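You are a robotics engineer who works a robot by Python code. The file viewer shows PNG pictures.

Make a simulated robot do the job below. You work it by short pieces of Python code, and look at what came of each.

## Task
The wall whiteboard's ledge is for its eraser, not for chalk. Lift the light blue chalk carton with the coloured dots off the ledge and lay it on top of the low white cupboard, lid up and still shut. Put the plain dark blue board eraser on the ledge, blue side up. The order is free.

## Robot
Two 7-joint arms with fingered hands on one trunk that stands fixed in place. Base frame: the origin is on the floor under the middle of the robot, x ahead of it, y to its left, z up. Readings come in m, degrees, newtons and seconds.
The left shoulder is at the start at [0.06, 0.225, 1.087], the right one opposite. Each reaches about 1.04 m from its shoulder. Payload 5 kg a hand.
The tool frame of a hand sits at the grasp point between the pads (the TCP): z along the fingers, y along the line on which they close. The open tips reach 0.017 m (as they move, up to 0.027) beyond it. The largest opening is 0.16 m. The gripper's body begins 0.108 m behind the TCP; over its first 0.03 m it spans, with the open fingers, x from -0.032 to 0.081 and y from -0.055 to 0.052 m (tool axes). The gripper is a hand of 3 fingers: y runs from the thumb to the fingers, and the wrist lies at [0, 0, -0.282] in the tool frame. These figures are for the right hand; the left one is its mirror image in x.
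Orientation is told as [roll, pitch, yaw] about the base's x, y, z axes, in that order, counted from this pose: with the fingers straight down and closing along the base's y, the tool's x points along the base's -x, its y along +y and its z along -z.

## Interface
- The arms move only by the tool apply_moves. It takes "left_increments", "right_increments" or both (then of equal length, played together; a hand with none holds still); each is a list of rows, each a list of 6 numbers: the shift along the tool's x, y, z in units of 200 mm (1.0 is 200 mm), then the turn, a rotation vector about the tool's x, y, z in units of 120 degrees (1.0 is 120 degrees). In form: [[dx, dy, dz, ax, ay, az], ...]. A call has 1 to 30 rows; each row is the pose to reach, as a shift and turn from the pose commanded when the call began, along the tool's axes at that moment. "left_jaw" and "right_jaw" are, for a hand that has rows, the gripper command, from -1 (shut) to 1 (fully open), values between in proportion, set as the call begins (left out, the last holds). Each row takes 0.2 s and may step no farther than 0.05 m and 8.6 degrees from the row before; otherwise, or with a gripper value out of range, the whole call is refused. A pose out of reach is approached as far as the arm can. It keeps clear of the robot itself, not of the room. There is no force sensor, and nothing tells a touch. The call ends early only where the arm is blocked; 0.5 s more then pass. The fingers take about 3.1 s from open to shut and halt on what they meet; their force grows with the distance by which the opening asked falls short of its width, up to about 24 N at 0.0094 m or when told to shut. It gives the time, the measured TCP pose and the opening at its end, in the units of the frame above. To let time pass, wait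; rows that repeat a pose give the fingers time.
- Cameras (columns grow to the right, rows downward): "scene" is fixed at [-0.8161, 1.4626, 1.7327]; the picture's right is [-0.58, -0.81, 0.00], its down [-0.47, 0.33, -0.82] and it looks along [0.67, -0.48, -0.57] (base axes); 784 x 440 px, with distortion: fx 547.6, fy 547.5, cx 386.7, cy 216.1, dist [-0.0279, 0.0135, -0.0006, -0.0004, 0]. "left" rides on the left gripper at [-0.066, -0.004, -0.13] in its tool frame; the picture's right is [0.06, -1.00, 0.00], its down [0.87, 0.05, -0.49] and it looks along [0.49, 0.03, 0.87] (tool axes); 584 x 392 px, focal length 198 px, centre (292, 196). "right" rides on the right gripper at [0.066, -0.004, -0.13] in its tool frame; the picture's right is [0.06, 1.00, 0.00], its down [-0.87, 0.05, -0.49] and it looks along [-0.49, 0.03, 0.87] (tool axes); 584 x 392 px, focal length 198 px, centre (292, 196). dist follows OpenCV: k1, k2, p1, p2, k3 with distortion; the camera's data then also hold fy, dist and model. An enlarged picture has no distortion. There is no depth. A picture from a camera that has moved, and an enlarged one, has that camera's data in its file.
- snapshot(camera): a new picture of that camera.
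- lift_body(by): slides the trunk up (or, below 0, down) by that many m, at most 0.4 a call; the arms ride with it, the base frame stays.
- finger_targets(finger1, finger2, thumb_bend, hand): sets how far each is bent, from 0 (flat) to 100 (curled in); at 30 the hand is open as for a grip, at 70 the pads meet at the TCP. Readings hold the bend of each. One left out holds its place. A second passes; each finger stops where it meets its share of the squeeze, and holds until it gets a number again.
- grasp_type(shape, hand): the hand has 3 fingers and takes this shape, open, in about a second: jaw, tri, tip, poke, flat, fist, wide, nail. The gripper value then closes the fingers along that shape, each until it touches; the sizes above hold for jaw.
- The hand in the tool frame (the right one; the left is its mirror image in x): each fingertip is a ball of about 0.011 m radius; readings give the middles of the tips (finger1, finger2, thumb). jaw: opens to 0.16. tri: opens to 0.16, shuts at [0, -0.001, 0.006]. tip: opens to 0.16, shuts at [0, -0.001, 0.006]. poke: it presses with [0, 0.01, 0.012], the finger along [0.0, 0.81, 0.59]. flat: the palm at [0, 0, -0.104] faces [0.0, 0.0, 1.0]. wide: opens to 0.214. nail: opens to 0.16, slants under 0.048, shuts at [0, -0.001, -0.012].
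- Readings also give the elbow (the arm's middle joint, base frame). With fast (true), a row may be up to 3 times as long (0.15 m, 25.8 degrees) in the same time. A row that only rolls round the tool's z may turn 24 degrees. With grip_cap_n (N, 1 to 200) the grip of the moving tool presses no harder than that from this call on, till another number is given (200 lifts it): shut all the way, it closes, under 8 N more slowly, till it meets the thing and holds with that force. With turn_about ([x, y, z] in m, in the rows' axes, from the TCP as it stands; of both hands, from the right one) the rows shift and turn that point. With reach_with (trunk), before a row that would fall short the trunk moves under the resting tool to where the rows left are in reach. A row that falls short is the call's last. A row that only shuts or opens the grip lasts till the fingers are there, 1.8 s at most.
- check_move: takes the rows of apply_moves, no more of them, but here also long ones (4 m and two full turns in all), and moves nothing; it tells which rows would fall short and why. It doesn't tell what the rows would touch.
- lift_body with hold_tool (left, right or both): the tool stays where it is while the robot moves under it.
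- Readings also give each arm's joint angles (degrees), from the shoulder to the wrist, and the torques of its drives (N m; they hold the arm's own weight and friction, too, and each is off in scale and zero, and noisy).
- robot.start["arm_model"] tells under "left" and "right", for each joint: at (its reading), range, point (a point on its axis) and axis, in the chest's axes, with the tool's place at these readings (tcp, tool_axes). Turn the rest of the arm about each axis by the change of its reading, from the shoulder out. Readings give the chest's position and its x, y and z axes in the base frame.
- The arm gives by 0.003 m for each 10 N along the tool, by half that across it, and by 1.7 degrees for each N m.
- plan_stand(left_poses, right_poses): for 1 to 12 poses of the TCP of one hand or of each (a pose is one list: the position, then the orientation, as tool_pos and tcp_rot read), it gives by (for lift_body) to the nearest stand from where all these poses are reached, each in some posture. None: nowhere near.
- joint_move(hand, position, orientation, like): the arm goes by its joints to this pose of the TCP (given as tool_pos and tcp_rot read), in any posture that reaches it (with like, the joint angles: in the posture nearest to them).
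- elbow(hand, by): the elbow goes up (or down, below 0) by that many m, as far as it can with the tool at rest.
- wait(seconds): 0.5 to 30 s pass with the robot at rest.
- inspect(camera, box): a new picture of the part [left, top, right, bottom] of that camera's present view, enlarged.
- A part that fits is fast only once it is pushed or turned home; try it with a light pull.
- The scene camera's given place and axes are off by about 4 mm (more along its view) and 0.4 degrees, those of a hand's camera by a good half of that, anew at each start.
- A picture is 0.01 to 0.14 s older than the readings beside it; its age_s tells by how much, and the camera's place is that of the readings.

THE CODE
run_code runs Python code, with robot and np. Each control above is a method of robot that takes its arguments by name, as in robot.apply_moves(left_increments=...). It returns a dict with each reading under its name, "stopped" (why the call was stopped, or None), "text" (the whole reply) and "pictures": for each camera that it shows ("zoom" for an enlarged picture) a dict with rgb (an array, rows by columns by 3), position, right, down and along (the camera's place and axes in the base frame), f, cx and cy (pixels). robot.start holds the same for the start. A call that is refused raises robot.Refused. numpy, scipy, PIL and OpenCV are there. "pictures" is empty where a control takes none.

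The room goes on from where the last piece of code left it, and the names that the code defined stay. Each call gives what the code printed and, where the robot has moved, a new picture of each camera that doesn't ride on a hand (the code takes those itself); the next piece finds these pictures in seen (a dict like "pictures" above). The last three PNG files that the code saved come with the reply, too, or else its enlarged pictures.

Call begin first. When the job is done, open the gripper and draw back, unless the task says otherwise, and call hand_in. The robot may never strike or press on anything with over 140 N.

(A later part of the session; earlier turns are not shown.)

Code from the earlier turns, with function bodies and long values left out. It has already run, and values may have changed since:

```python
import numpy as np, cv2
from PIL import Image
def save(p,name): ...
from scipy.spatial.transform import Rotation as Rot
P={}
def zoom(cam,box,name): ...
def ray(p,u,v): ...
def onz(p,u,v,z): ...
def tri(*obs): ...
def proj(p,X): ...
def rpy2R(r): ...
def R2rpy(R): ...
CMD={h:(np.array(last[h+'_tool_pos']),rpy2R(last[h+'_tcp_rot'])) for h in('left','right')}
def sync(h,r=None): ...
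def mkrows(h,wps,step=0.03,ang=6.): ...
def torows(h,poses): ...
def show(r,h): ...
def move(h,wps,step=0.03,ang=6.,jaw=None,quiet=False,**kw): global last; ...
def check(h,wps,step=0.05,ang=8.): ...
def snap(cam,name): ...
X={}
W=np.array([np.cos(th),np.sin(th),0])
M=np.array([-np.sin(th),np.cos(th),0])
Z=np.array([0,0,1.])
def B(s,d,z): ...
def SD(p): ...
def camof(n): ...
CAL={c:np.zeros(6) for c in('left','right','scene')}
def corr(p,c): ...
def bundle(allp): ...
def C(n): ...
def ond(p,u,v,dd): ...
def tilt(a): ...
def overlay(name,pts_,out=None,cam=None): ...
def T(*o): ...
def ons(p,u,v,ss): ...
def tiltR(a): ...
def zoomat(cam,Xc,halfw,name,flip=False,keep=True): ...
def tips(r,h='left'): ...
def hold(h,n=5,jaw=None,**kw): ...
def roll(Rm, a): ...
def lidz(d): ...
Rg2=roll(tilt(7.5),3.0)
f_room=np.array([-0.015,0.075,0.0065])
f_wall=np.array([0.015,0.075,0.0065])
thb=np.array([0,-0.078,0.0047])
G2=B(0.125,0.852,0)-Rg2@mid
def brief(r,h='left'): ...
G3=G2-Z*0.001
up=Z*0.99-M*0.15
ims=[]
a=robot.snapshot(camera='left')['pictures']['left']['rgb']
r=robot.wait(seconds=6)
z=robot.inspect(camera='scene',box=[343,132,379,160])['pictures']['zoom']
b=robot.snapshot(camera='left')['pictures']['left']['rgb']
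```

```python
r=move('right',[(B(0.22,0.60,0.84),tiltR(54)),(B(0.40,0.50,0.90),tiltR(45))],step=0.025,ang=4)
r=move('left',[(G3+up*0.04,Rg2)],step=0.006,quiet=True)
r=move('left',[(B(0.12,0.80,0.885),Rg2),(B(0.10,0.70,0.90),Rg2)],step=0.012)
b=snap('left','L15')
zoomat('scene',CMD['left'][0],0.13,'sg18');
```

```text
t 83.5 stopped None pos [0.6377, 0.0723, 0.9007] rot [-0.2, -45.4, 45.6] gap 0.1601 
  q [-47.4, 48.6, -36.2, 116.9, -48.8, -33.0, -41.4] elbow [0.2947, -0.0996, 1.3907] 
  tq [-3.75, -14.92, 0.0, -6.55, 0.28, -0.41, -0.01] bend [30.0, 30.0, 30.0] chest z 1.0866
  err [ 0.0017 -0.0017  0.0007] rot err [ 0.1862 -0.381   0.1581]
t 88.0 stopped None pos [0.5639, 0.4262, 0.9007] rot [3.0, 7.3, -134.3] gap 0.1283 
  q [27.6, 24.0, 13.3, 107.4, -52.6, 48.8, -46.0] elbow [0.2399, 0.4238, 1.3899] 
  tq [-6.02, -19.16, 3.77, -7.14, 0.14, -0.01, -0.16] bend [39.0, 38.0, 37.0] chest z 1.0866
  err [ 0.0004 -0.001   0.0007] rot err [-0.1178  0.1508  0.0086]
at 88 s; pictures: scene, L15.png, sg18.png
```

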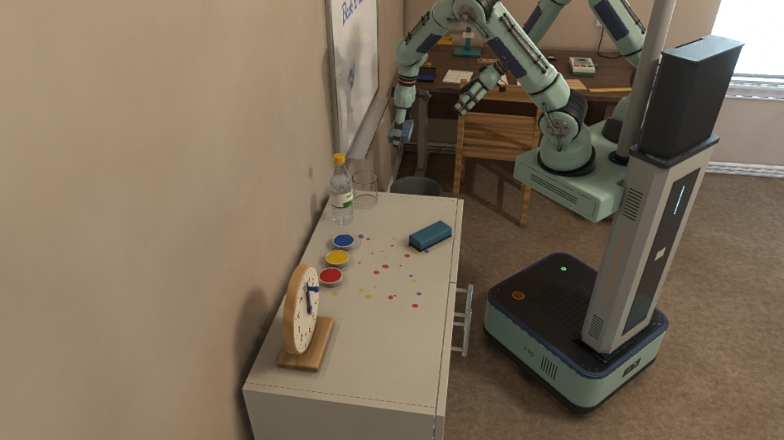

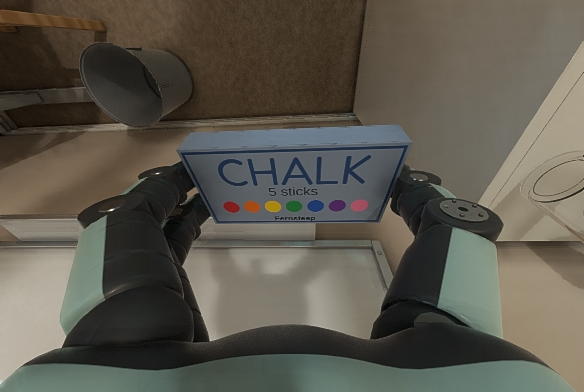

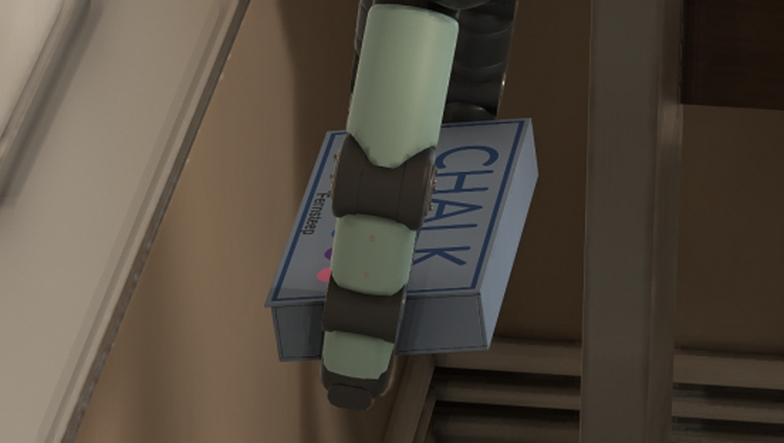

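```python
Rpl=roll(tilt(7.5),0.7)
Gpl=B(-0.265,0.635,0); Gpl[2]=0.799+0.0125-(Rpl@f_room)[2]
print(SD(Gpl),[SD(Gpl+Rpl@q) for q in (f_room,f_wall,thb)])
wps=[(B(0.0,0.62,0.90),Rg2),(B(-0.265,0.62,0.89),Rpl),(Gpl+Z*0.035,Rpl)]
check('left',wps+[(Gpl,Rpl)])
r=move('left',wps,step=0.015)
b=snap('left','L16')
zoomat('scene',CMD['left'][0],0.18,'sg19');
```

```text
[-0.265  0.635  0.819] [array([-0.1899,  0.621 ,  0.8115]), array([-0.19  ,  0.6507,  0.8154]), array([-0.3429,  0.6356,  0.8134])]
every row is in reach
left fingertips at the last pose, as now bent (base frame): [[0.3, 0.576, 0.812], [0.322, 0.597, 0.815], [0.202, 0.694, 0.813]]
t 94.5 stopped None pos [0.2579, 0.6375, 0.8533] rot [0.5, 7.5, -134.7] gap 0.1283 
  q [61.0, 9.4, -3.2, 123.6, -19.9, 26.1, -105.3] elbow [0.1068, 0.4437, 1.4211] 
  tq [-2.0, -17.56, 1.24, -5.34, 0.26, -0.17, -0.07] bend [39.0, 38.0, 37.0] chest z 1.0866
  err [-0.0004 -0.0003 -0.0007] rot err [ 0.144   0.1449 -0.0653]
at 94 s; pictures: scene, L16.png, sg19.png
```

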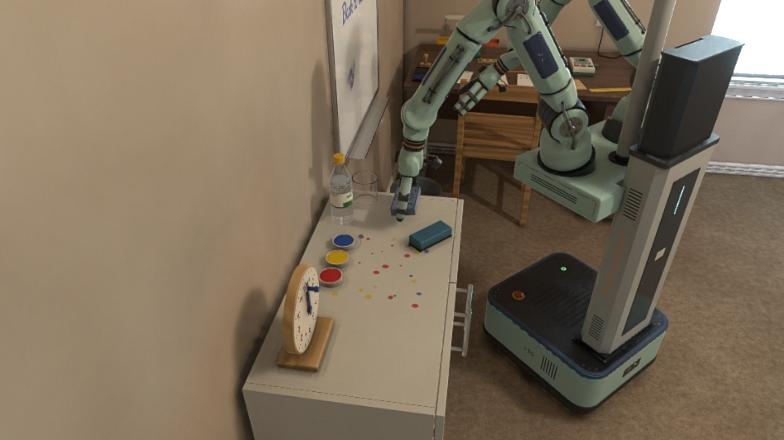

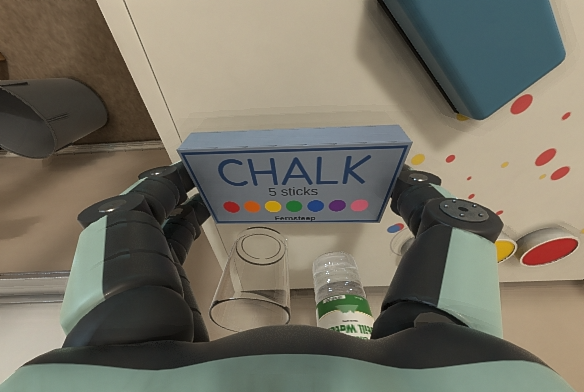

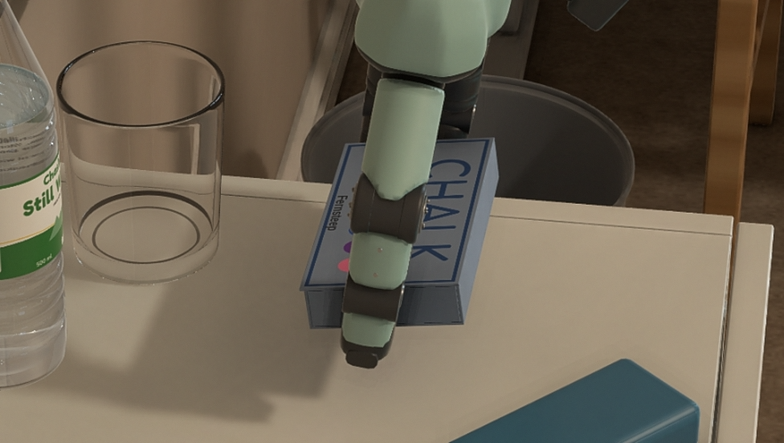

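```python
Gpl=Gpl-W*0.005
r=move('left',[(Gpl+Z*0.006,Rpl)],step=0.005,quiet=True); brief(r)
base=r['left_joint torques'][1]
for dz in (0.004,0.002,0.001,0.0,-0.001,-0.002):
    r=move('left',[(Gpl+Z*dz,Rpl)]*2,quiet=True); print(dz,end=' '); brief(r)
    if r['left_joint torques'][1]>base+1.2: break
zoomat('scene',CMD['left'][0],0.12,'sg20'); snap('left','L17');
```

```text
z 0.8252 err [-0.0006  0.0001  0.0002] gap 0.1283 tq -18.66 -4.78 -0.15 tips [[-0.1976, 0.621, 0.8188], [-0.1967, 0.6509, 0.8209], [-0.3508, 0.6361, 0.8192]]
0.004 z 0.8237 err [-0.0006 -0.0001  0.0007] gap 0.1283 tq -17.99 -5.15 -0.13 tips [[-0.1976, 0.6208, 0.8173], [-0.1967, 0.6507, 0.8194], [-0.3508, 0.6359, 0.8177]]
0.002 z 0.8207 err [-0.0007 -0.0002 -0.0003] gap 0.1283 tq -17.99 -5.33 -0.19 tips [[-0.1976, 0.6207, 0.8143], [-0.1967, 0.6506, 0.8164], [-0.3508, 0.6358, 0.8147]]
0.001 z 0.82 err [0.0007 0.0008 0.    ] gap 0.1283 tq -18.04 -5.08 -0.15 tips [[-0.1963, 0.6217, 0.8136], [-0.1954, 0.6516, 0.8157], [-0.3495, 0.6368, 0.814]]
0.0 z 0.8197 err [0.0005 0.001  0.0007] gap 0.1283 tq -18.07 -5.18 -0.13 tips [[-0.1964, 0.6219, 0.8133], [-0.1955, 0.6518, 0.8154], [-0.3496, 0.637, 0.8137]]
-0.001 z 0.8181 err [0.001  0.0005 0.0001] gap 0.1282 tq -16.7 -4.31 0.24 tips [[-0.1959, 0.6214, 0.8118], [-0.195, 0.6513, 0.8139], [-0.3491, 0.6365, 0.8119]]
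at 99 s; pictures: scene, sg20.png, L17.png
```

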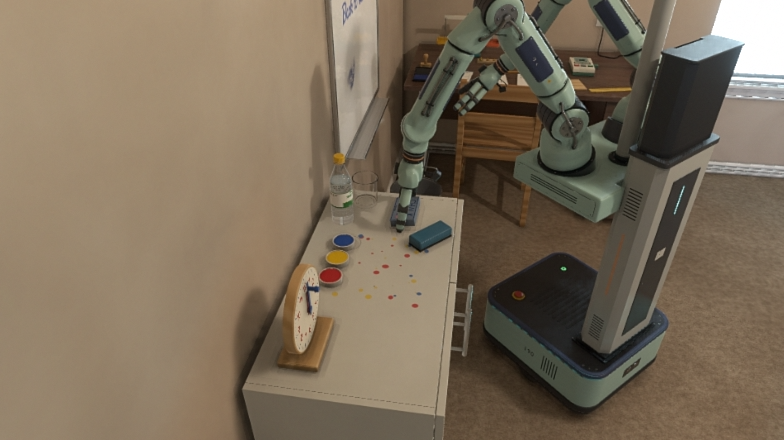

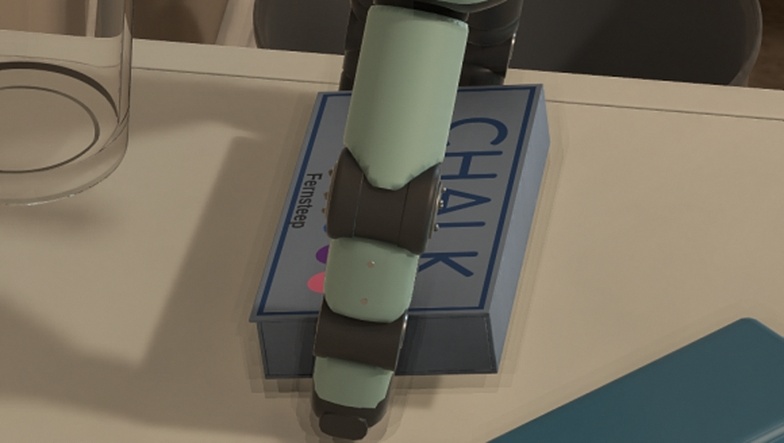

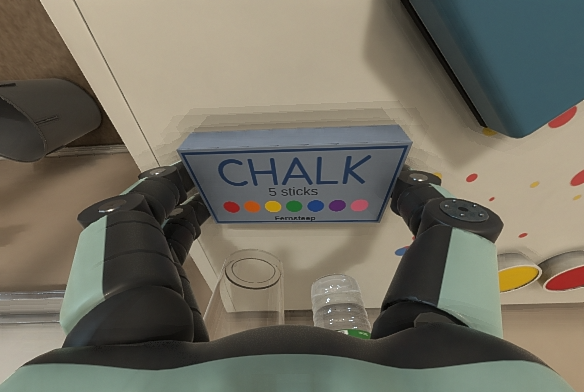

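```python
r=move('left',[(Gpl-Z*0.0002,Rpl)]*2,quiet=True); brief(r)
r=hold('left',6,jaw=-1,grip_cap_n=2); brief(r)
r=hold('left',6,jaw=-1,grip_cap_n=1); brief(r)
zoomat('scene',CMD['left'][0],0.12,'sg21'); snap('left','L18');
```

```text
z 0.818 err [ 0.001   0.0003 -0.0008] gap 0.1285 tq -17.79 -4.31 0.05 tips [[-0.1959, 0.6212, 0.812], [-0.195, 0.6511, 0.8141], [-0.3491, 0.6364, 0.8116]]
z 0.8183 err [ 0.0009  0.0004 -0.0005] gap 0.1288 tq -17.43 -4.2 0.02 tips [[-0.196, 0.6213, 0.8122], [-0.1951, 0.6512, 0.8142], [-0.3492, 0.6364, 0.812]]
z 0.818 err [ 0.001   0.0005 -0.0008] gap 0.1285 tq -17.78 -4.32 -0.07 tips [[-0.1953, 0.6216, 0.8109], [-0.1943, 0.6516, 0.8146], [-0.3492, 0.6358, 0.8132]]
at 102 s; pictures: scene, sg21.png, L18.png
```

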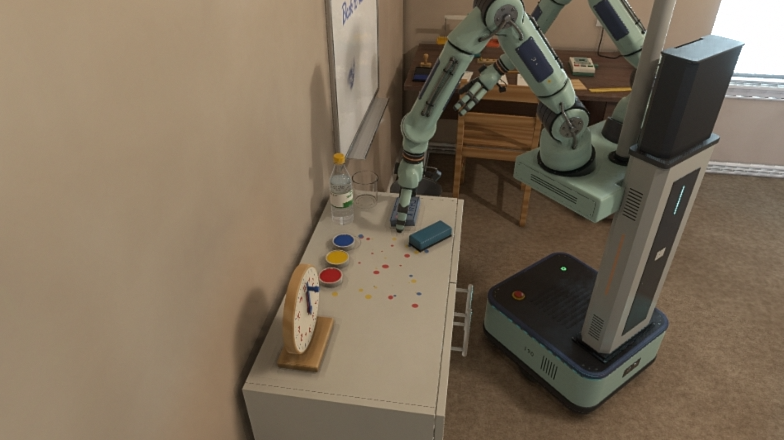

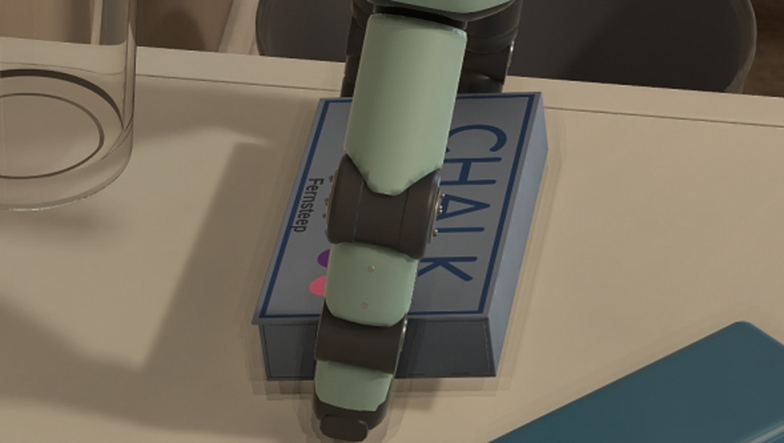

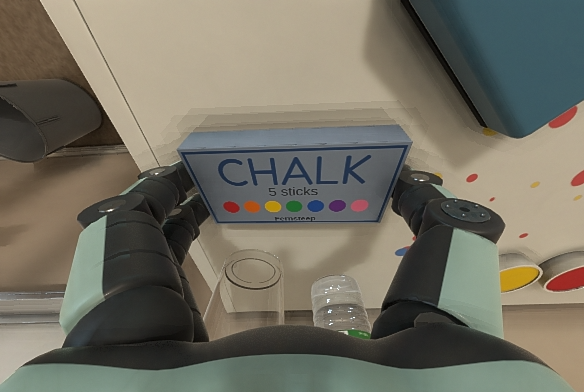

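```python
r=move('left',[(Gpl+Z*0.0005,Rpl)]*2,quiet=True); brief(r)
r=hold('left',6,jaw=0.72); brief(r)
zoomat('scene',CMD['left'][0],0.12,'sg22')
r=hold('left',6,jaw=1.0); brief(r)
zoomat('scene',CMD['left'][0],0.12,'sg23'); snap('left','L19');
```

```text
z 0.8186 err [ 0.0011  0.0006 -0.0009] gap 0.1283 tq -18.54 -4.62 -0.16 tips [[-0.1953, 0.6217, 0.8113], [-0.1942, 0.6516, 0.815], [-0.3492, 0.6359, 0.814]]
z 0.819 err [-0.0008  0.0006 -0.0005] gap 0.1372 tq -17.98 -4.72 0.02 tips [[-0.1907, 0.6218, 0.8122], [-0.1916, 0.6514, 0.816], [-0.3522, 0.6362, 0.8137]]
z 0.8189 err [-0.0007  0.0006 -0.0006] gap 0.1598 tq -18.09 -4.78 -0.05 tips [[-0.1794, 0.6216, 0.8112], [-0.1813, 0.6511, 0.8155], [-0.3621, 0.6364, 0.8135]]
at 106 s; pictures: scene, sg22.png, sg23.png, L19.png
```

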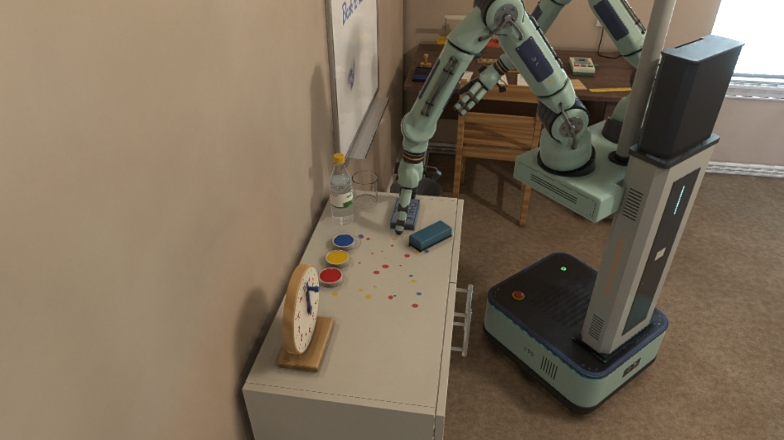

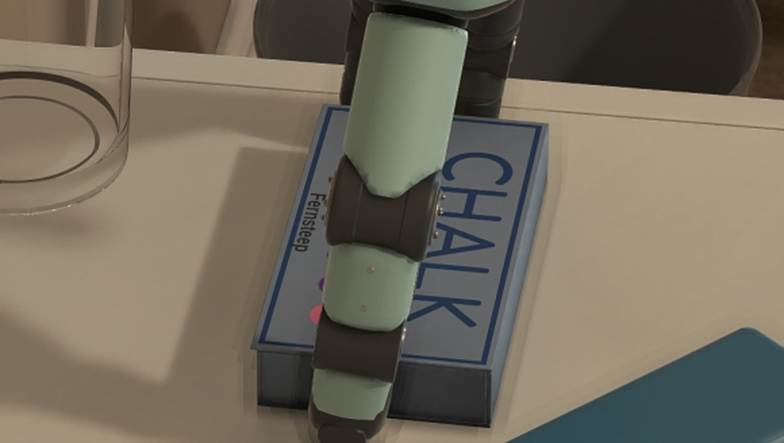

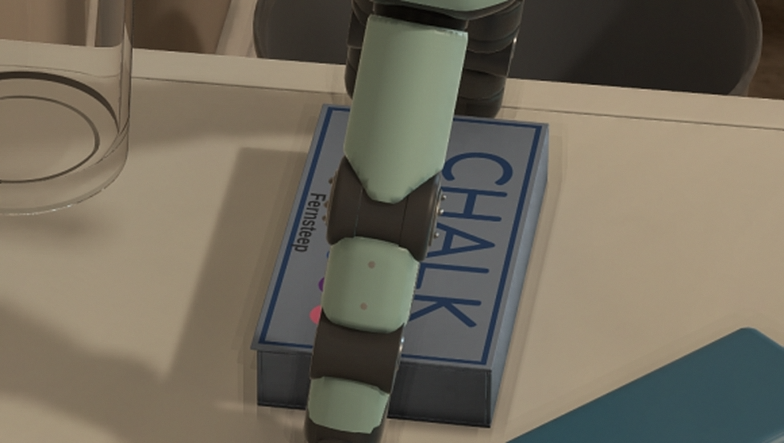

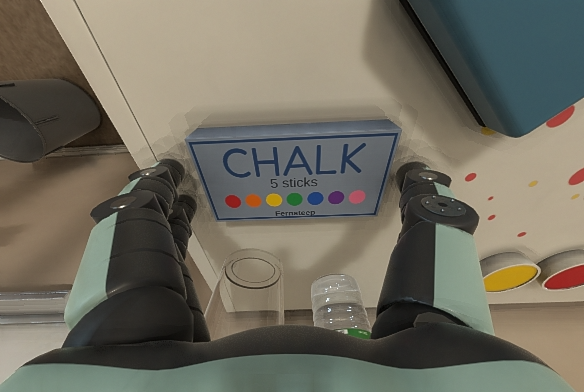

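```python
r=move('left',[(Gpl+Z*0.035,Rpl)],step=0.007,quiet=True)
r=move('left',[(Gpl+Z*0.10-M*0.02,Rpl)],step=0.02,quiet=True)
def Rz(a): return Rot.from_euler('z',a,degrees=True).as_matrix()
Re=Rz(2.7+134.7)@tilt(8)
Ec=np.array([0.1172,0.6535,0.8175])
midE=np.array([0,-0.001,0.006])
Ge=Ec-Re@midE
wps=[(B(-0.32,0.57,0.93),Rz(68)@tilt(8)),(Ge-Re[:,2]*0.10,Re)]
check('left',wps+[(Ge,Re)])
r=move('left',wps,step=0.02,ang=7)
snap('left','L20')
zoomat('left',Ec,0.11,'le20')
zoomat('scene',B(-0.3,0.6,0.81),0.16,'sg24');
```

```text
every row is in reach
left fingertips at the last pose, as now bent (base frame): [[0.128, 0.746, 0.815], [0.098, 0.743, 0.82], [0.122, 0.562, 0.818]]
t 113.4 stopped None pos [0.1314, 0.6563, 0.9235] rot [0.1, 8.0, 2.8] gap 0.1598 
  q [67.0, 2.6, -6.4, 117.4, -32.3, 52.1, 18.6] elbow [0.0765, 0.4136, 1.4417] 
  tq [-1.61, -16.33, 0.79, -6.53, -0.09, 0.11, -0.09] bend [30.0, 30.0, 30.0] chest z 1.0866
  err [-0.0005  0.0011  0.001 ] rot err [0.0989 0.0048 0.0861]
at 113 s; pictures: scene, L20.png, le20.png, sg24.png
```

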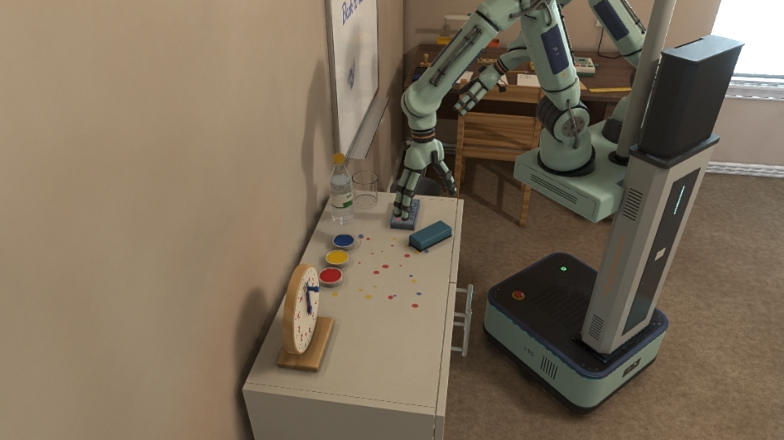

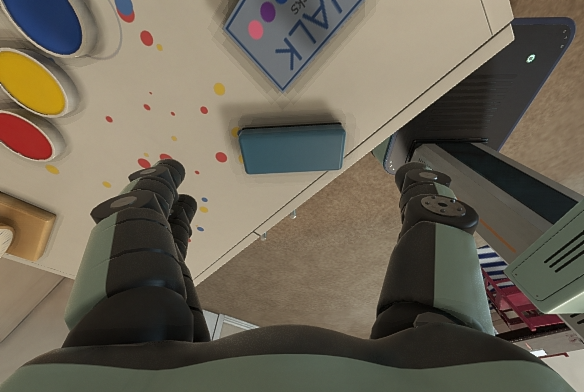

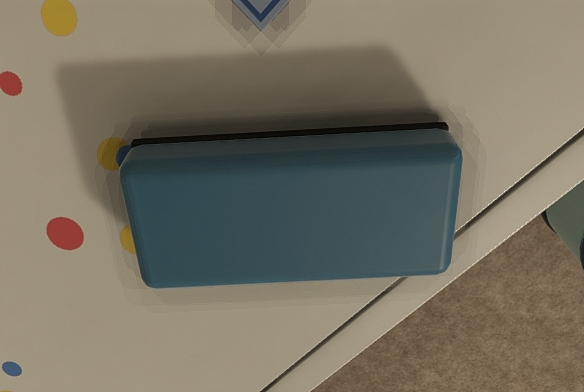

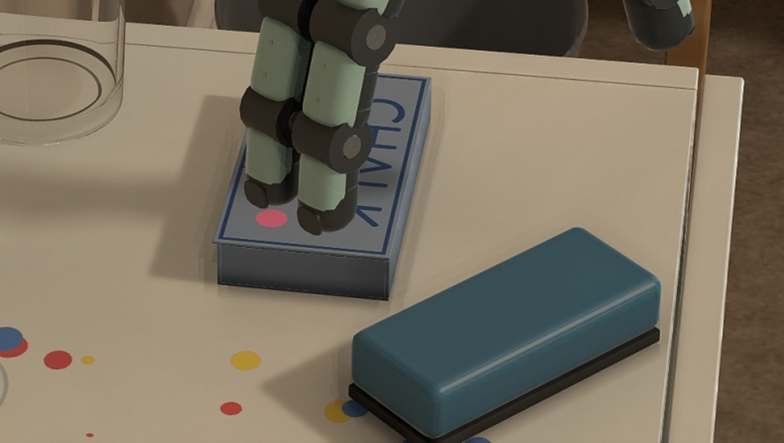

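```python
a=onz(C('le20'),133,139,0.799); b=onz(C('le20'),446,122,0.799); print(a,b,np.degrees(np.arctan2(*(a-b)[1::-1])),np.linalg.norm(a-b))
print('dots',SD(onz(C('le20'),65,233,0.799)),SD(X['rb']),SD(onz(C('le20'),59,17,0.799)),SD(X['y1']))
for z in (0.828,0.831): print(z,[onz(C('le20'),u,v,z) for u,v in ((146,287),(448,272))])
r=move('left',[(Ge-Re[:,2]*0.03,Re)],step=0.015,quiet=True); brief(r)
r=move('left',[(Ge,Re)],step=0.006); brief(r)
snap('left','L21')
zoomat('scene',Ec,0.16,'sg25');
```

```text
[0.1344 0.7148 0.799 ] [0.1391 0.5956 0.799 ] 92.24465971579563 0.11927095941262526
dots [-0.4595  0.6002  0.799 ] [-0.4556  0.6027  0.7989] [-0.3905  0.6453  0.799 ] [-0.3864  0.6483  0.7987]
0.828 [array([0.086, 0.712, 0.828]), array([0.0909, 0.5941, 0.828 ])]
0.831 [array([0.0878, 0.7112, 0.831 ]), array([0.0926, 0.5949, 0.831 ])]
z 0.8528 err [ 0.0009 -0.0008 -0.0003] gap 0.1598 tq -18.14 -5.26 0.13 tips [[-0.4304, 0.6226, 0.8445], [-0.449, 0.5996, 0.8491], [-0.3061, 0.4879, 0.8479]]
t 116.3 stopped None pos [0.1186, 0.6563, 0.8232] rot [0.0, 8.0, 2.6] gap 0.1598 
  q [73.7, 13.6, -2.9, 120.8, -32.5, 35.1, 27.4] elbow [0.0936, 0.4727, 1.4028] 
  tq [-1.42, -18.43, 0.29, -4.6, 0.0, 0.15, -0.08] bend [30.0, 30.0, 30.0] chest z 1.0881
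  err [ 0.0006  0.0018 -0.0002] rot err [-0.   0.  -0.1]
z 0.8232 err [-0.0008  0.0017 -0.0002] gap 0.1598 tq -18.43 -4.6 0.15 tips [[-0.4351, 0.6219, 0.8147], [-0.4537, 0.5989, 0.8194], [-0.3105, 0.4875, 0.8184]]
at 116 s; pictures: scene, L21.png, sg25.png
```

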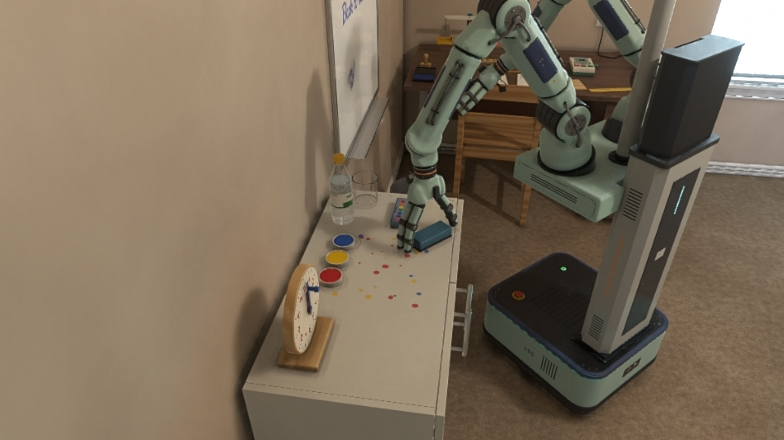

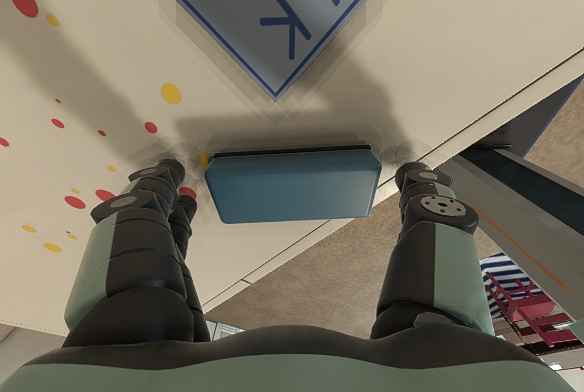

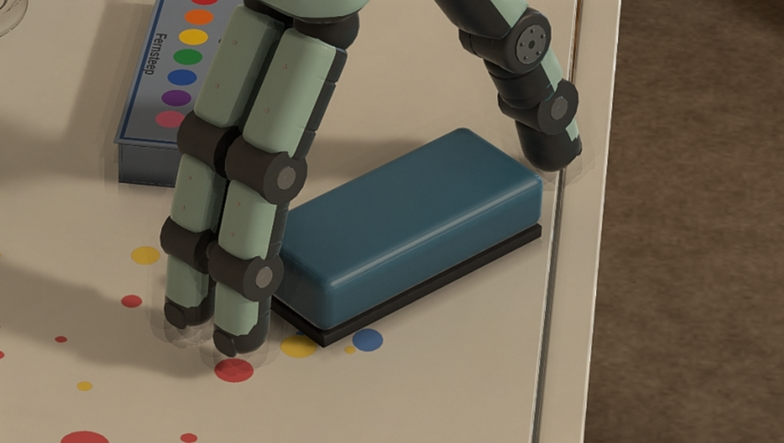

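```python
Ge2=Ge+np.array([-0.0035,-0.002,0.0005])
r=move('left',[(Ge2,Re)]*2,step=0.002,quiet=True); brief(r)
r=hold('left',5,jaw=0.62,grip_cap_n=10); brief(r)
r=hold('left',7,jaw=-1,grip_cap_n=10); brief(r)
rgrasp=r
snap('left','L22')
r=move('left',[(Ge2+Z*0.015,Re)],step=0.004,quiet=True); brief(r)
r=robot.wait(seconds=1.0)
snap('left','L23')
zoomat('scene',Ec,0.16,'sg26');
```

```text
z 0.8243 err [0.0008 0.0002 0.0004] gap 0.1598 tq -18.76 -4.59 0.13 tips [[-0.4344, 0.6167, 0.816], [-0.453, 0.5937, 0.8206], [-0.3101, 0.4819, 0.8194]]
z 0.8244 err [0.0009 0.0003 0.0005] gap 0.1304 tq -18.48 -4.88 0.28 tips [[-0.4218, 0.6063, 0.8158], [-0.4417, 0.5838, 0.8208], [-0.3201, 0.4913, 0.8197]]
z 0.8245 err [0.0008 0.0003 0.0006] gap 0.1188 tq -18.36 -4.64 0.28 tips [[-0.4175, 0.6022, 0.8152], [-0.438, 0.5798, 0.8197], [-0.3248, 0.4959, 0.8193]]
z 0.839 err [-0.0019  0.0004  0.0001] gap 0.1188 tq -17.8 -5.29 0.33 tips [[-0.4203, 0.6022, 0.8299], [-0.4408, 0.5798, 0.8344], [-0.3276, 0.496, 0.8336]]
at 123 s; pictures: scene, L22.png, L23.png, sg26.png
```

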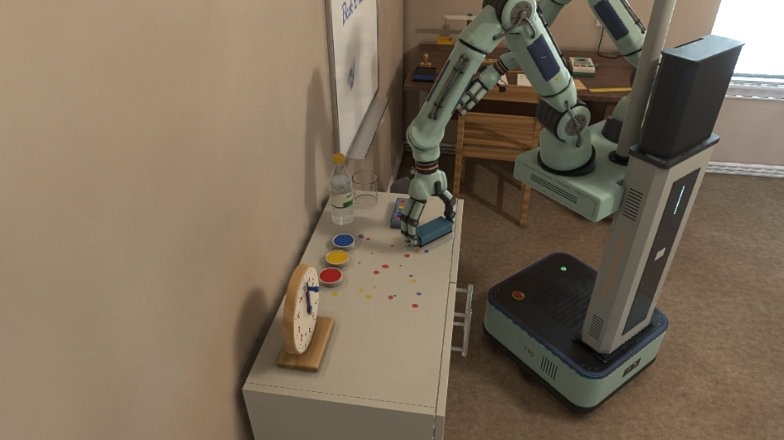

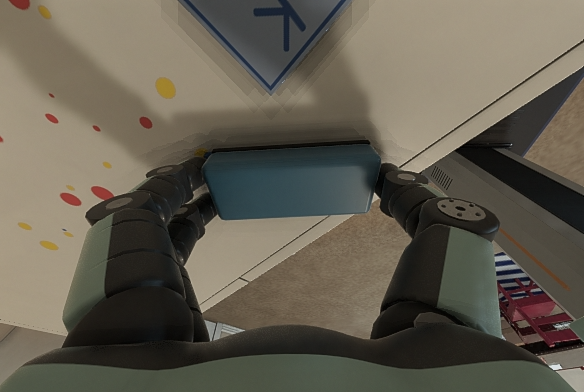

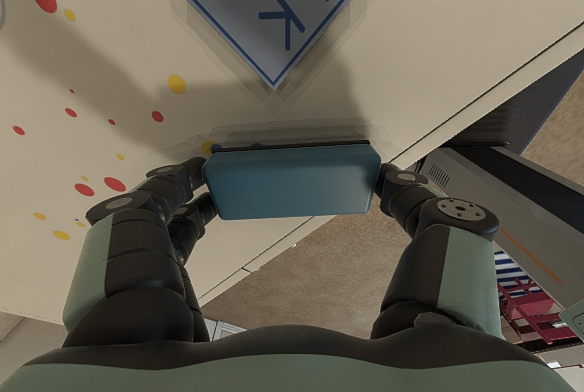

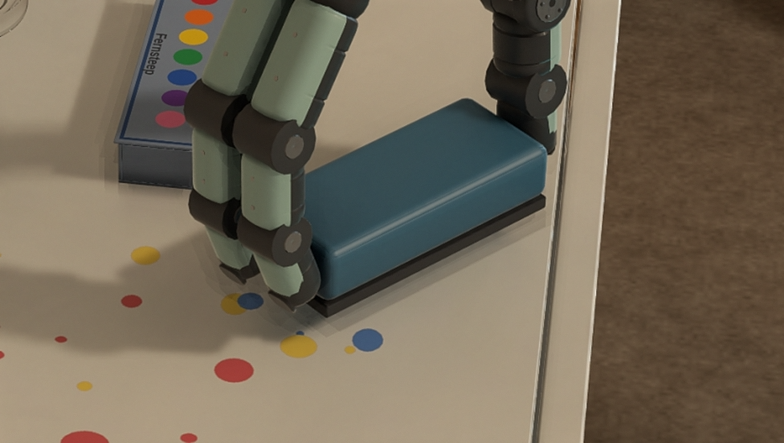

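```python
zoom('left',[190,120,400,261],'le23')
pg=np.array(rgrasp['left_tool_pos']);Rgr=rpy2R(rgrasp['left_tcp_rot'])
Rl=tilt(8)
wps=[(Ge2+Z*0.10,Re),(B(-0.15,0.57,0.93),Rz(68)@Rl),(B(0.10,0.66,0.92),Rl),(B(0.22,0.78,0.90),Rl)]
check('left',wps+[(B(0.22,0.853,0.87),Rl),(B(0.22,0.853,0.815),Rl)])
r=move('left',wps,step=0.02,ang=5)
snap('left','L24')
zoom('scene',[343,138,375,164],'sl24')
```

```text
le23 (392, 584, 3) {'position': array([0.1994, 0.6533, 0.9584]), 'right': array([-0.0171, -0.9998,  0.0063]), 'down': array([-0.7946,  0.0174,  0.6069]), 'along': array([-0.6069,  0.0054, -0.7947]), 'f': 550.9, 'cx': 283.7, 'cy': 211.3, 'age_s': 0.039}
every row is in reach
left fingertips at the last pose, as now bent (base frame): [[0.796, 0.393, 0.806], [0.817, 0.414, 0.81], [0.707, 0.502, 0.81]]
t 132.7 stopped None pos [0.7047, 0.4, 0.8993] rot [-0.2, 8.1, -134.8] gap 0.1187 
  q [26.3, 45.0, 28.5, 76.6, -72.5, 74.8, -48.5] elbow [0.3434, 0.4281, 1.2924] 
  tq [-8.29, -25.13, 5.72, -6.23, -0.08, -0.07, -0.07] bend [41.0, 41.0, 41.0] chest z 1.0856
  err [-0.0003  0.0003 -0.0007] rot err [ 0.2104  0.0702 -0.072 ]
sl24 (443, 784, 3) {'position': array([-0.8161,  1.4626,  1.7327]), 'right': array([-0.5804, -0.8144,  0.    ]), 'down': array([-0.4665,  0.3324, -0.8197]), 'along': array([ 0.6675, -0.4757, -0.5728]), 'f': 8491.2, 'cx': 821.2, 'cy': 1231.8, 'age_s': 0.033}
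at 133 s; pictures: scene, le23.png, L24.png, sl24.png
```

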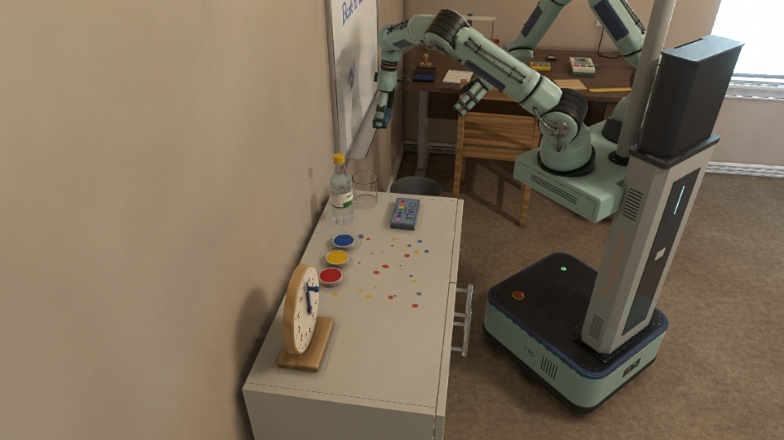

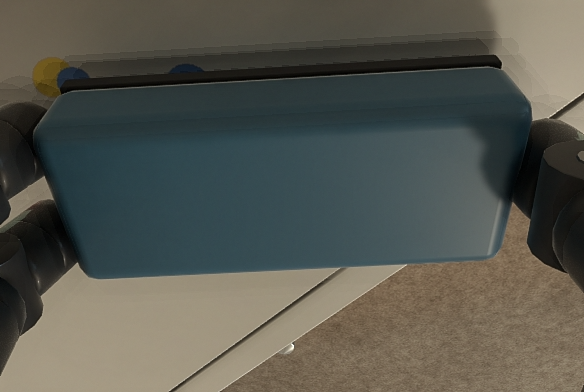

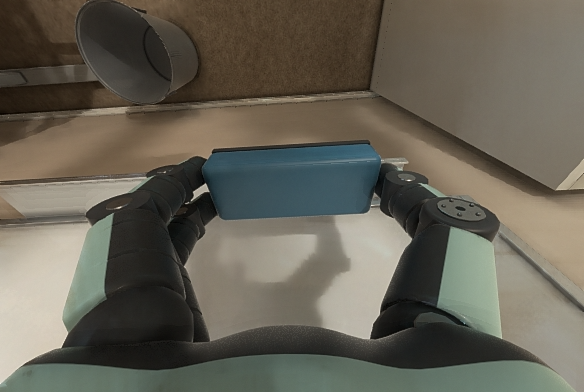

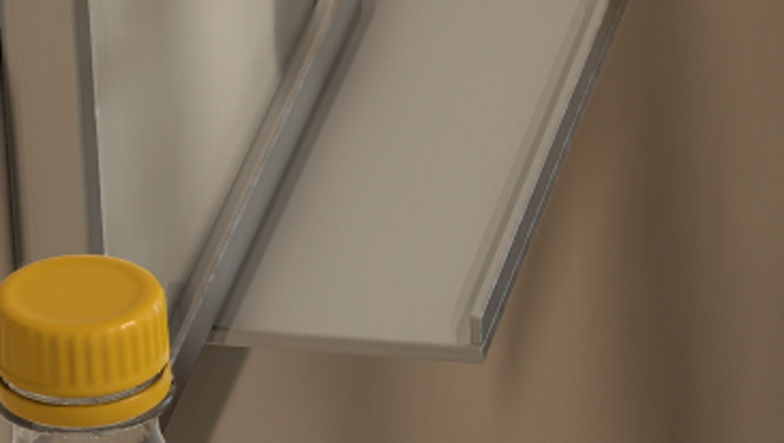

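```python
for nm,uv in dict(floorback=(211,329),floorfront=(471,344),liptopin=(471,317),liptopout=(482,318),botfront=(483,362),botback=(207,344)).items():
    print(nm,SD(ons(C('sl24'),*uv,0.0752)))
# eraser's felt edge in the tool frame (from the lifted picture, bottom plane known from the grasp)
p23=C('le23'); 
# tool pose at that picture from the camera's own pose
c0=P['L22']; A0=np.array([c0['right'],c0['down'],c0['along']]).T; A1=np.array([P['le23']['right'],P['le23']['down'],P['le23']['along']]).T
q=dict(P['le23']); q.update(position=c0['position'],right=c0['right'],down=c0['down'],along=c0['along']); q=corr(q,CAL['left'])
ea=onz(q,64,80,0.799); eb=onz(q,498,55,0.799)
ta,tb=Rgr.T@(ea-pg),Rgr.T@(eb-pg); print(ta,tb,np.linalg.norm(ta-tb))
print('at ledge orientation, rel. TCP',SD(Rl@ta),SD(Rl@tb))
```

```text
floorback [0.0752 0.8864 0.7894]
floorfront [0.0752 0.8253 0.7903]
liptopin [0.0752 0.825  0.7974]
liptopout [0.0752 0.8225 0.7973]
botfront [0.0752 0.8226 0.7858]
botback [0.0752 0.8875 0.7854]
[-0.0257  0.0606  0.0221] [-0.0249 -0.0601  0.0223] 0.12068296979513965
at ledge orientation, rel. TCP [ 0.0606 -0.0223 -0.0255] [-0.0601 -0.0216 -0.0255]
at 133 s; pictures: none, as the robot has not moved
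```

```python
Gl=B(0.22,0.8525,0.8157)
r=move('left',[(Gl+Z*0.06-M*0.008,Rl)],step=0.015,quiet=True); brief(r)
r=move('left',[(Gl+Z*0.016,Rl)],step=0.008); brief(r)
snap('left','L25')
zoomat('scene',B(0.17,0.855,0.81),0.10,'sl25');
```

```text
z 0.8747 err [ 0.0012  0.0003 -0.001 ] gap 0.1187 tq -27.47 -6.82 -0.16 tips [[0.2901, 0.8302, 0.8652], [0.29, 0.8606, 0.8698], [0.1499, 0.8455, 0.8696]]
t 135.7 stopped None pos [0.7576, 0.4511, 0.8313] rot [-0.1, 8.2, -134.8] gap 0.1187 
  q [26.1, 57.5, 25.0, 58.3, -72.1, 75.1, -58.4] elbow [0.3886, 0.4237, 1.2128] 
  tq [-9.24, -28.28, 4.7, -6.41, 0.01, -0.17, -0.07] bend [41.0, 41.0, 41.0] chest z 1.0857
  err [ 0.0016 -0.0001 -0.0004] rot err [ 0.2117 -0.0705 -0.0859]
z 0.8313 err [ 0.0012  0.001  -0.0004] gap 0.1187 tq -28.28 -6.41 -0.17 tips [[0.2901, 0.8389, 0.8218], [0.29, 0.8693, 0.8264], [0.1499, 0.8542, 0.8262]]
at 136 s; pictures: scene, L25.png, sl25.png
```

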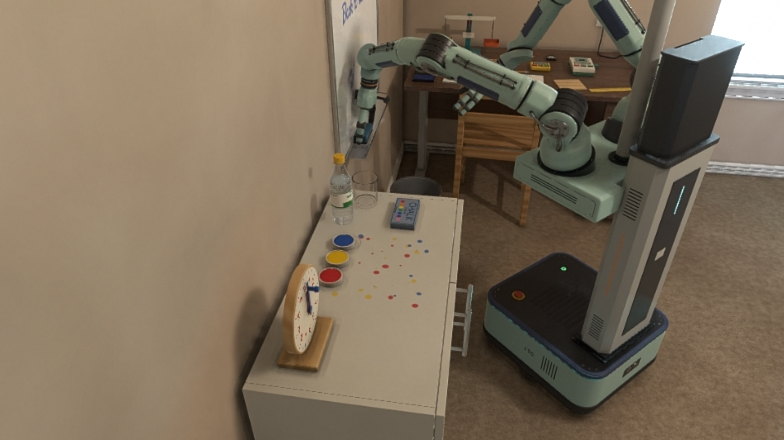

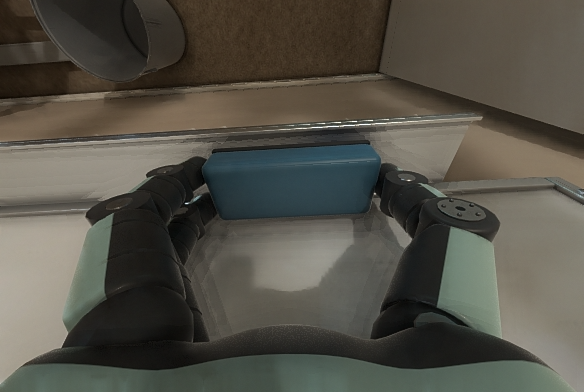

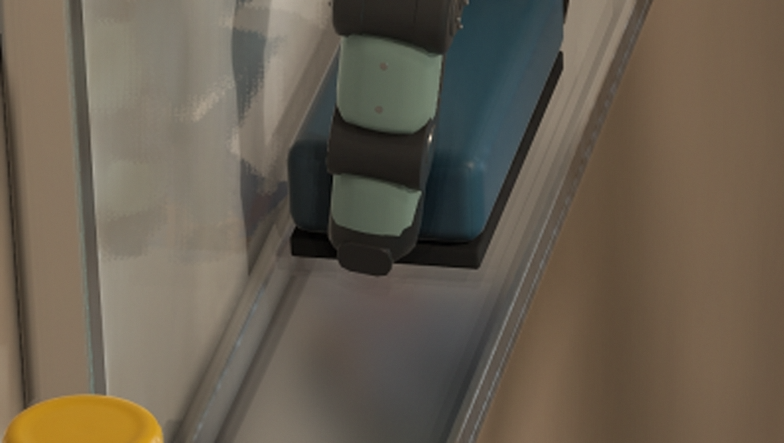

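```python
print('felt near corners',SD(ons(C('sl25'),292,255,0.161)),SD(ons(C('sl25'),477,268,0.161)))
Gl=Gl-M*0.001
r=move('left',[(Gl+Z*0.005,Rl)],step=0.003,quiet=True); brief(r)
base=r['left_joint torques'][1]
for dz in (0.003,0.0015,0.0,-0.001,-0.002,-0.003):
    r=move('left',[(Gl+Z*dz,Rl)]*2,quiet=True); print(dz,end=' '); brief(r)
    if r['left_joint torques'][1]>base+1.8: break
snap('left','L26')
zoomat('scene',B(0.17,0.855,0.81),0.10,'sl26');
```

```text
felt near corners [0.161  0.8815 0.8042] [0.161  0.8327 0.8041]
z 0.8195 err [ 0.0002  0.0008 -0.0012] gap 0.1187 tq -27.75 -6.52 -0.16 tips [[0.2891, 0.8377, 0.81], [0.289, 0.868, 0.8146], [0.1489, 0.8529, 0.8144]]
0.003 z 0.8171 err [ 0.0006  0.0013 -0.0016] gap 0.1171 tq -27.88 -6.38 -0.11 tips [[0.2897, 0.8385, 0.8092], [0.2892, 0.8676, 0.8128], [0.1493, 0.8535, 0.812]]
0.0015 z 0.8162 err [-0.0001 -0.0001 -0.001 ] gap 0.117 tq -27.26 -6.93 -0.1 tips [[0.2891, 0.8371, 0.8083], [0.2886, 0.8662, 0.8119], [0.1486, 0.8522, 0.8111]]
0.0 z 0.8159 err [-0.     -0.0004  0.0002] gap 0.1169 tq -25.96 -6.37 -0.15 tips [[0.2891, 0.8368, 0.8079], [0.2886, 0.8659, 0.8115], [0.1487, 0.8518, 0.811]]
-0.001 z 0.8157 err [-0.     -0.0004  0.001 ] gap 0.1168 tq -25.0 -5.5 -0.11 tips [[0.2891, 0.8368, 0.8077], [0.2886, 0.8659, 0.8113], [0.1487, 0.8518, 0.8108]]
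at 139 s; pictures: scene, L26.png, sl26.png
```

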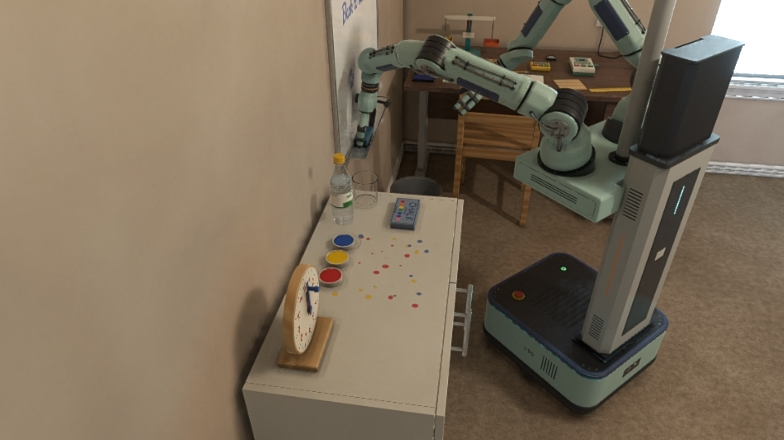

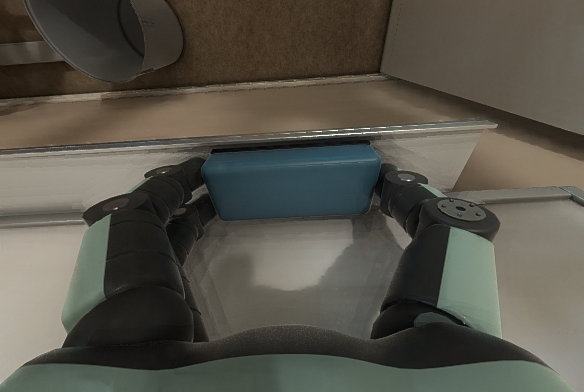

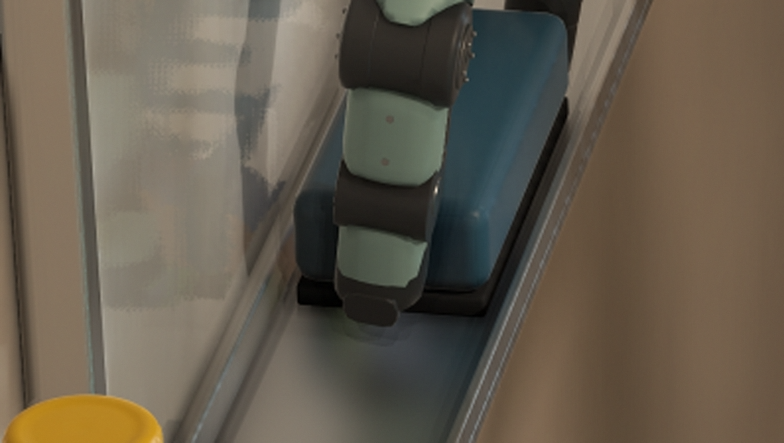

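```python
r=move('left',[(Gl+Z*0.0003,Rl)]*2,quiet=True); brief(r)
r=hold('left',8,jaw=1.0); brief(r)
r=move('left',[(Gl-Rl[:,2]*0.045,Rl)],step=0.008,quiet=True); brief(r)
r=move('left',[(Gl-Rl[:,2]*0.10-M*0.02,Rl),(B(0.15,0.66,0.98),Rl)],step=0.02)
r=robot.wait(seconds=2)
snap('left','L27')
zoomat('scene',B(0.2,0.855,0.81),0.12,'sl27')
zoomat('scene',B(-0.28,0.635,0.81),0.11,'sc27');
```

```text
z 0.8159 err [-0.     -0.0004 -0.0001] gap 0.1168 tq -26.8 -5.99 -0.09 tips [[0.2891, 0.8368, 0.8079], [0.2886, 0.8659, 0.8115], [0.1487, 0.8518, 0.811]]
z 0.8147 err [ 0.0008  0.0011 -0.0013] gap 0.1603 tq -27.4 -6.45 -0.07 tips [[0.3116, 0.8383, 0.8067], [0.3114, 0.8683, 0.8105], [0.1288, 0.8535, 0.8099]]
z 0.8594 err [ 0.0005  0.0004 -0.0009] gap 0.1603 tq -27.15 -6.44 0.05 tips [[0.3109, 0.8315, 0.8511], [0.311, 0.8613, 0.8552], [0.1284, 0.8465, 0.8546]]
t 147.5 stopped None pos [0.5723, 0.3643, 0.9803] rot [-0.1, 8.2, -134.8] gap 0.1603 
  q [31.4, 22.5, 33.2, 104.7, -64.8, 68.8, -40.0] elbow [0.2294, 0.4224, 1.3972] 
  tq [-6.08, -18.29, 4.55, -7.29, 0.05, 0.06, -0.14] bend [30.0, 30.0, 30.0] chest z 1.0879
  err [0.0014 0.0007 0.0003] rot err [ 0.2117 -0.0705 -0.0859]
at 149 s; pictures: scene, L27.png, sl27.png, sc27.png
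```

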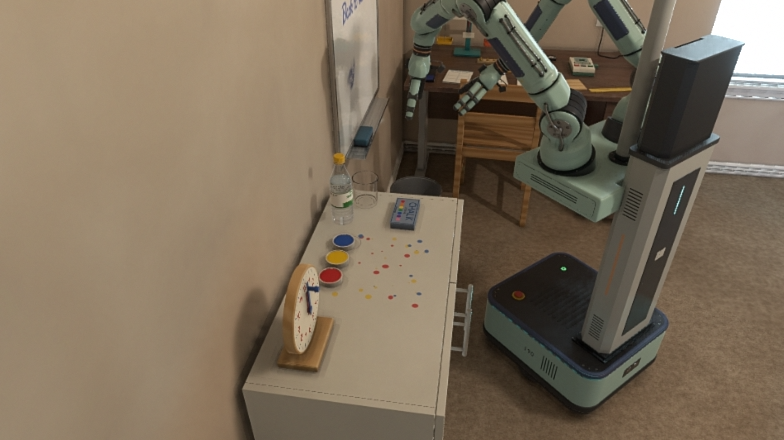

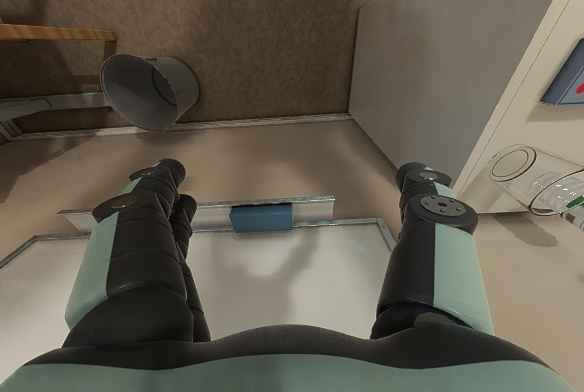

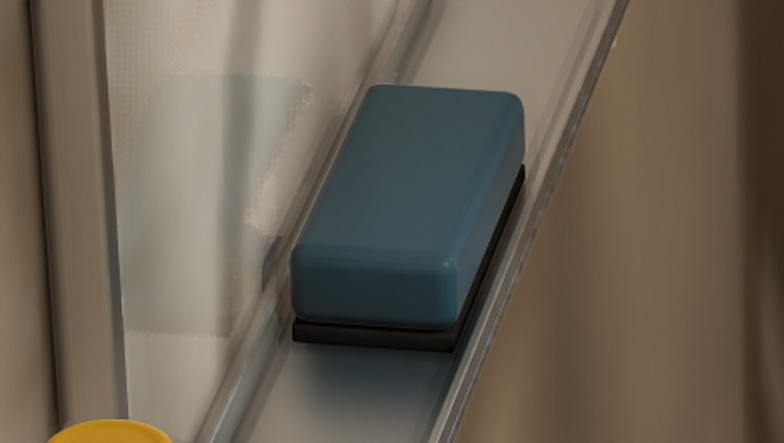

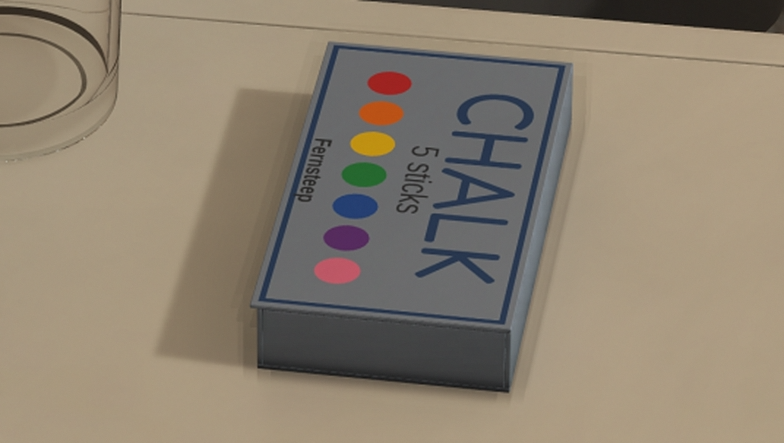

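```python
s=robot.snapshot(camera='scene')['pictures']['scene']['rgb']
a=np.concatenate([P['S0']['rgb'][20:420,230:630],s[20:420,230:630]],1)
Image.fromarray(a).resize((1400,700),Image.BICUBIC).save('final.png')
```

```text
at 149 s; pictures: final.png
```

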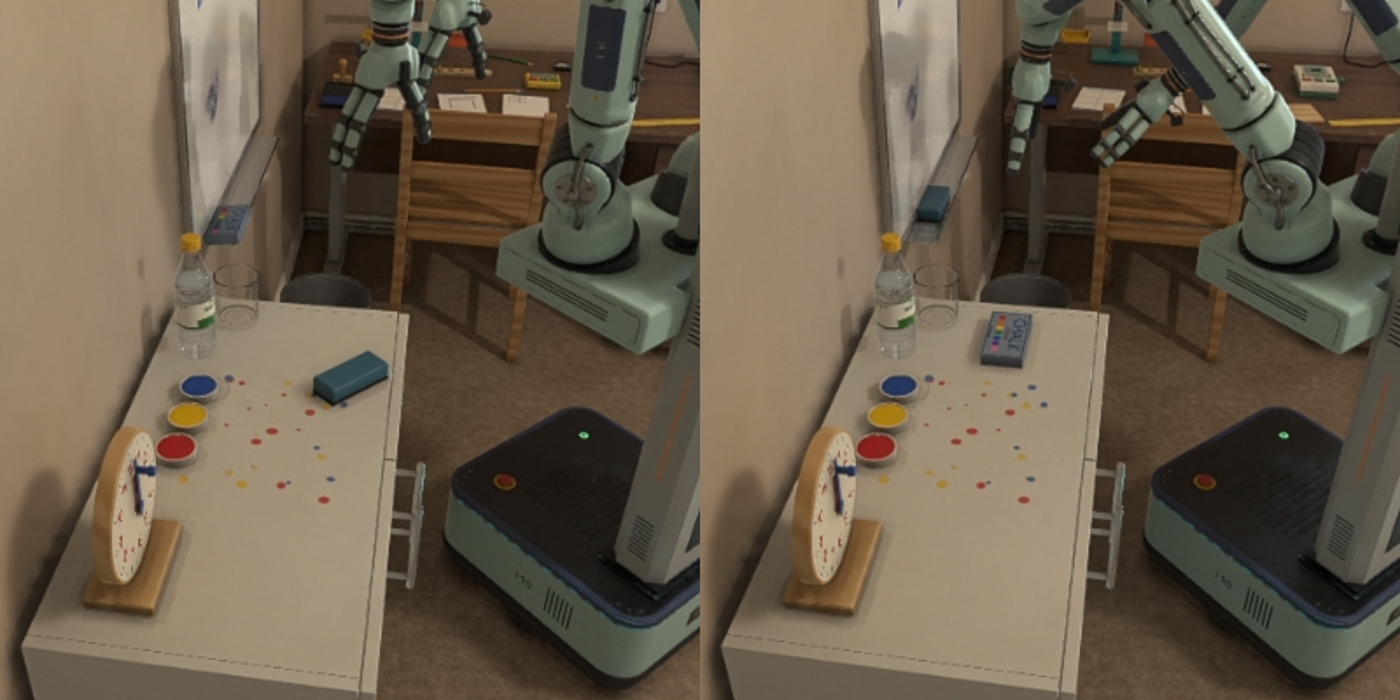

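Request:
hand_in()

```text
Handed in.
```

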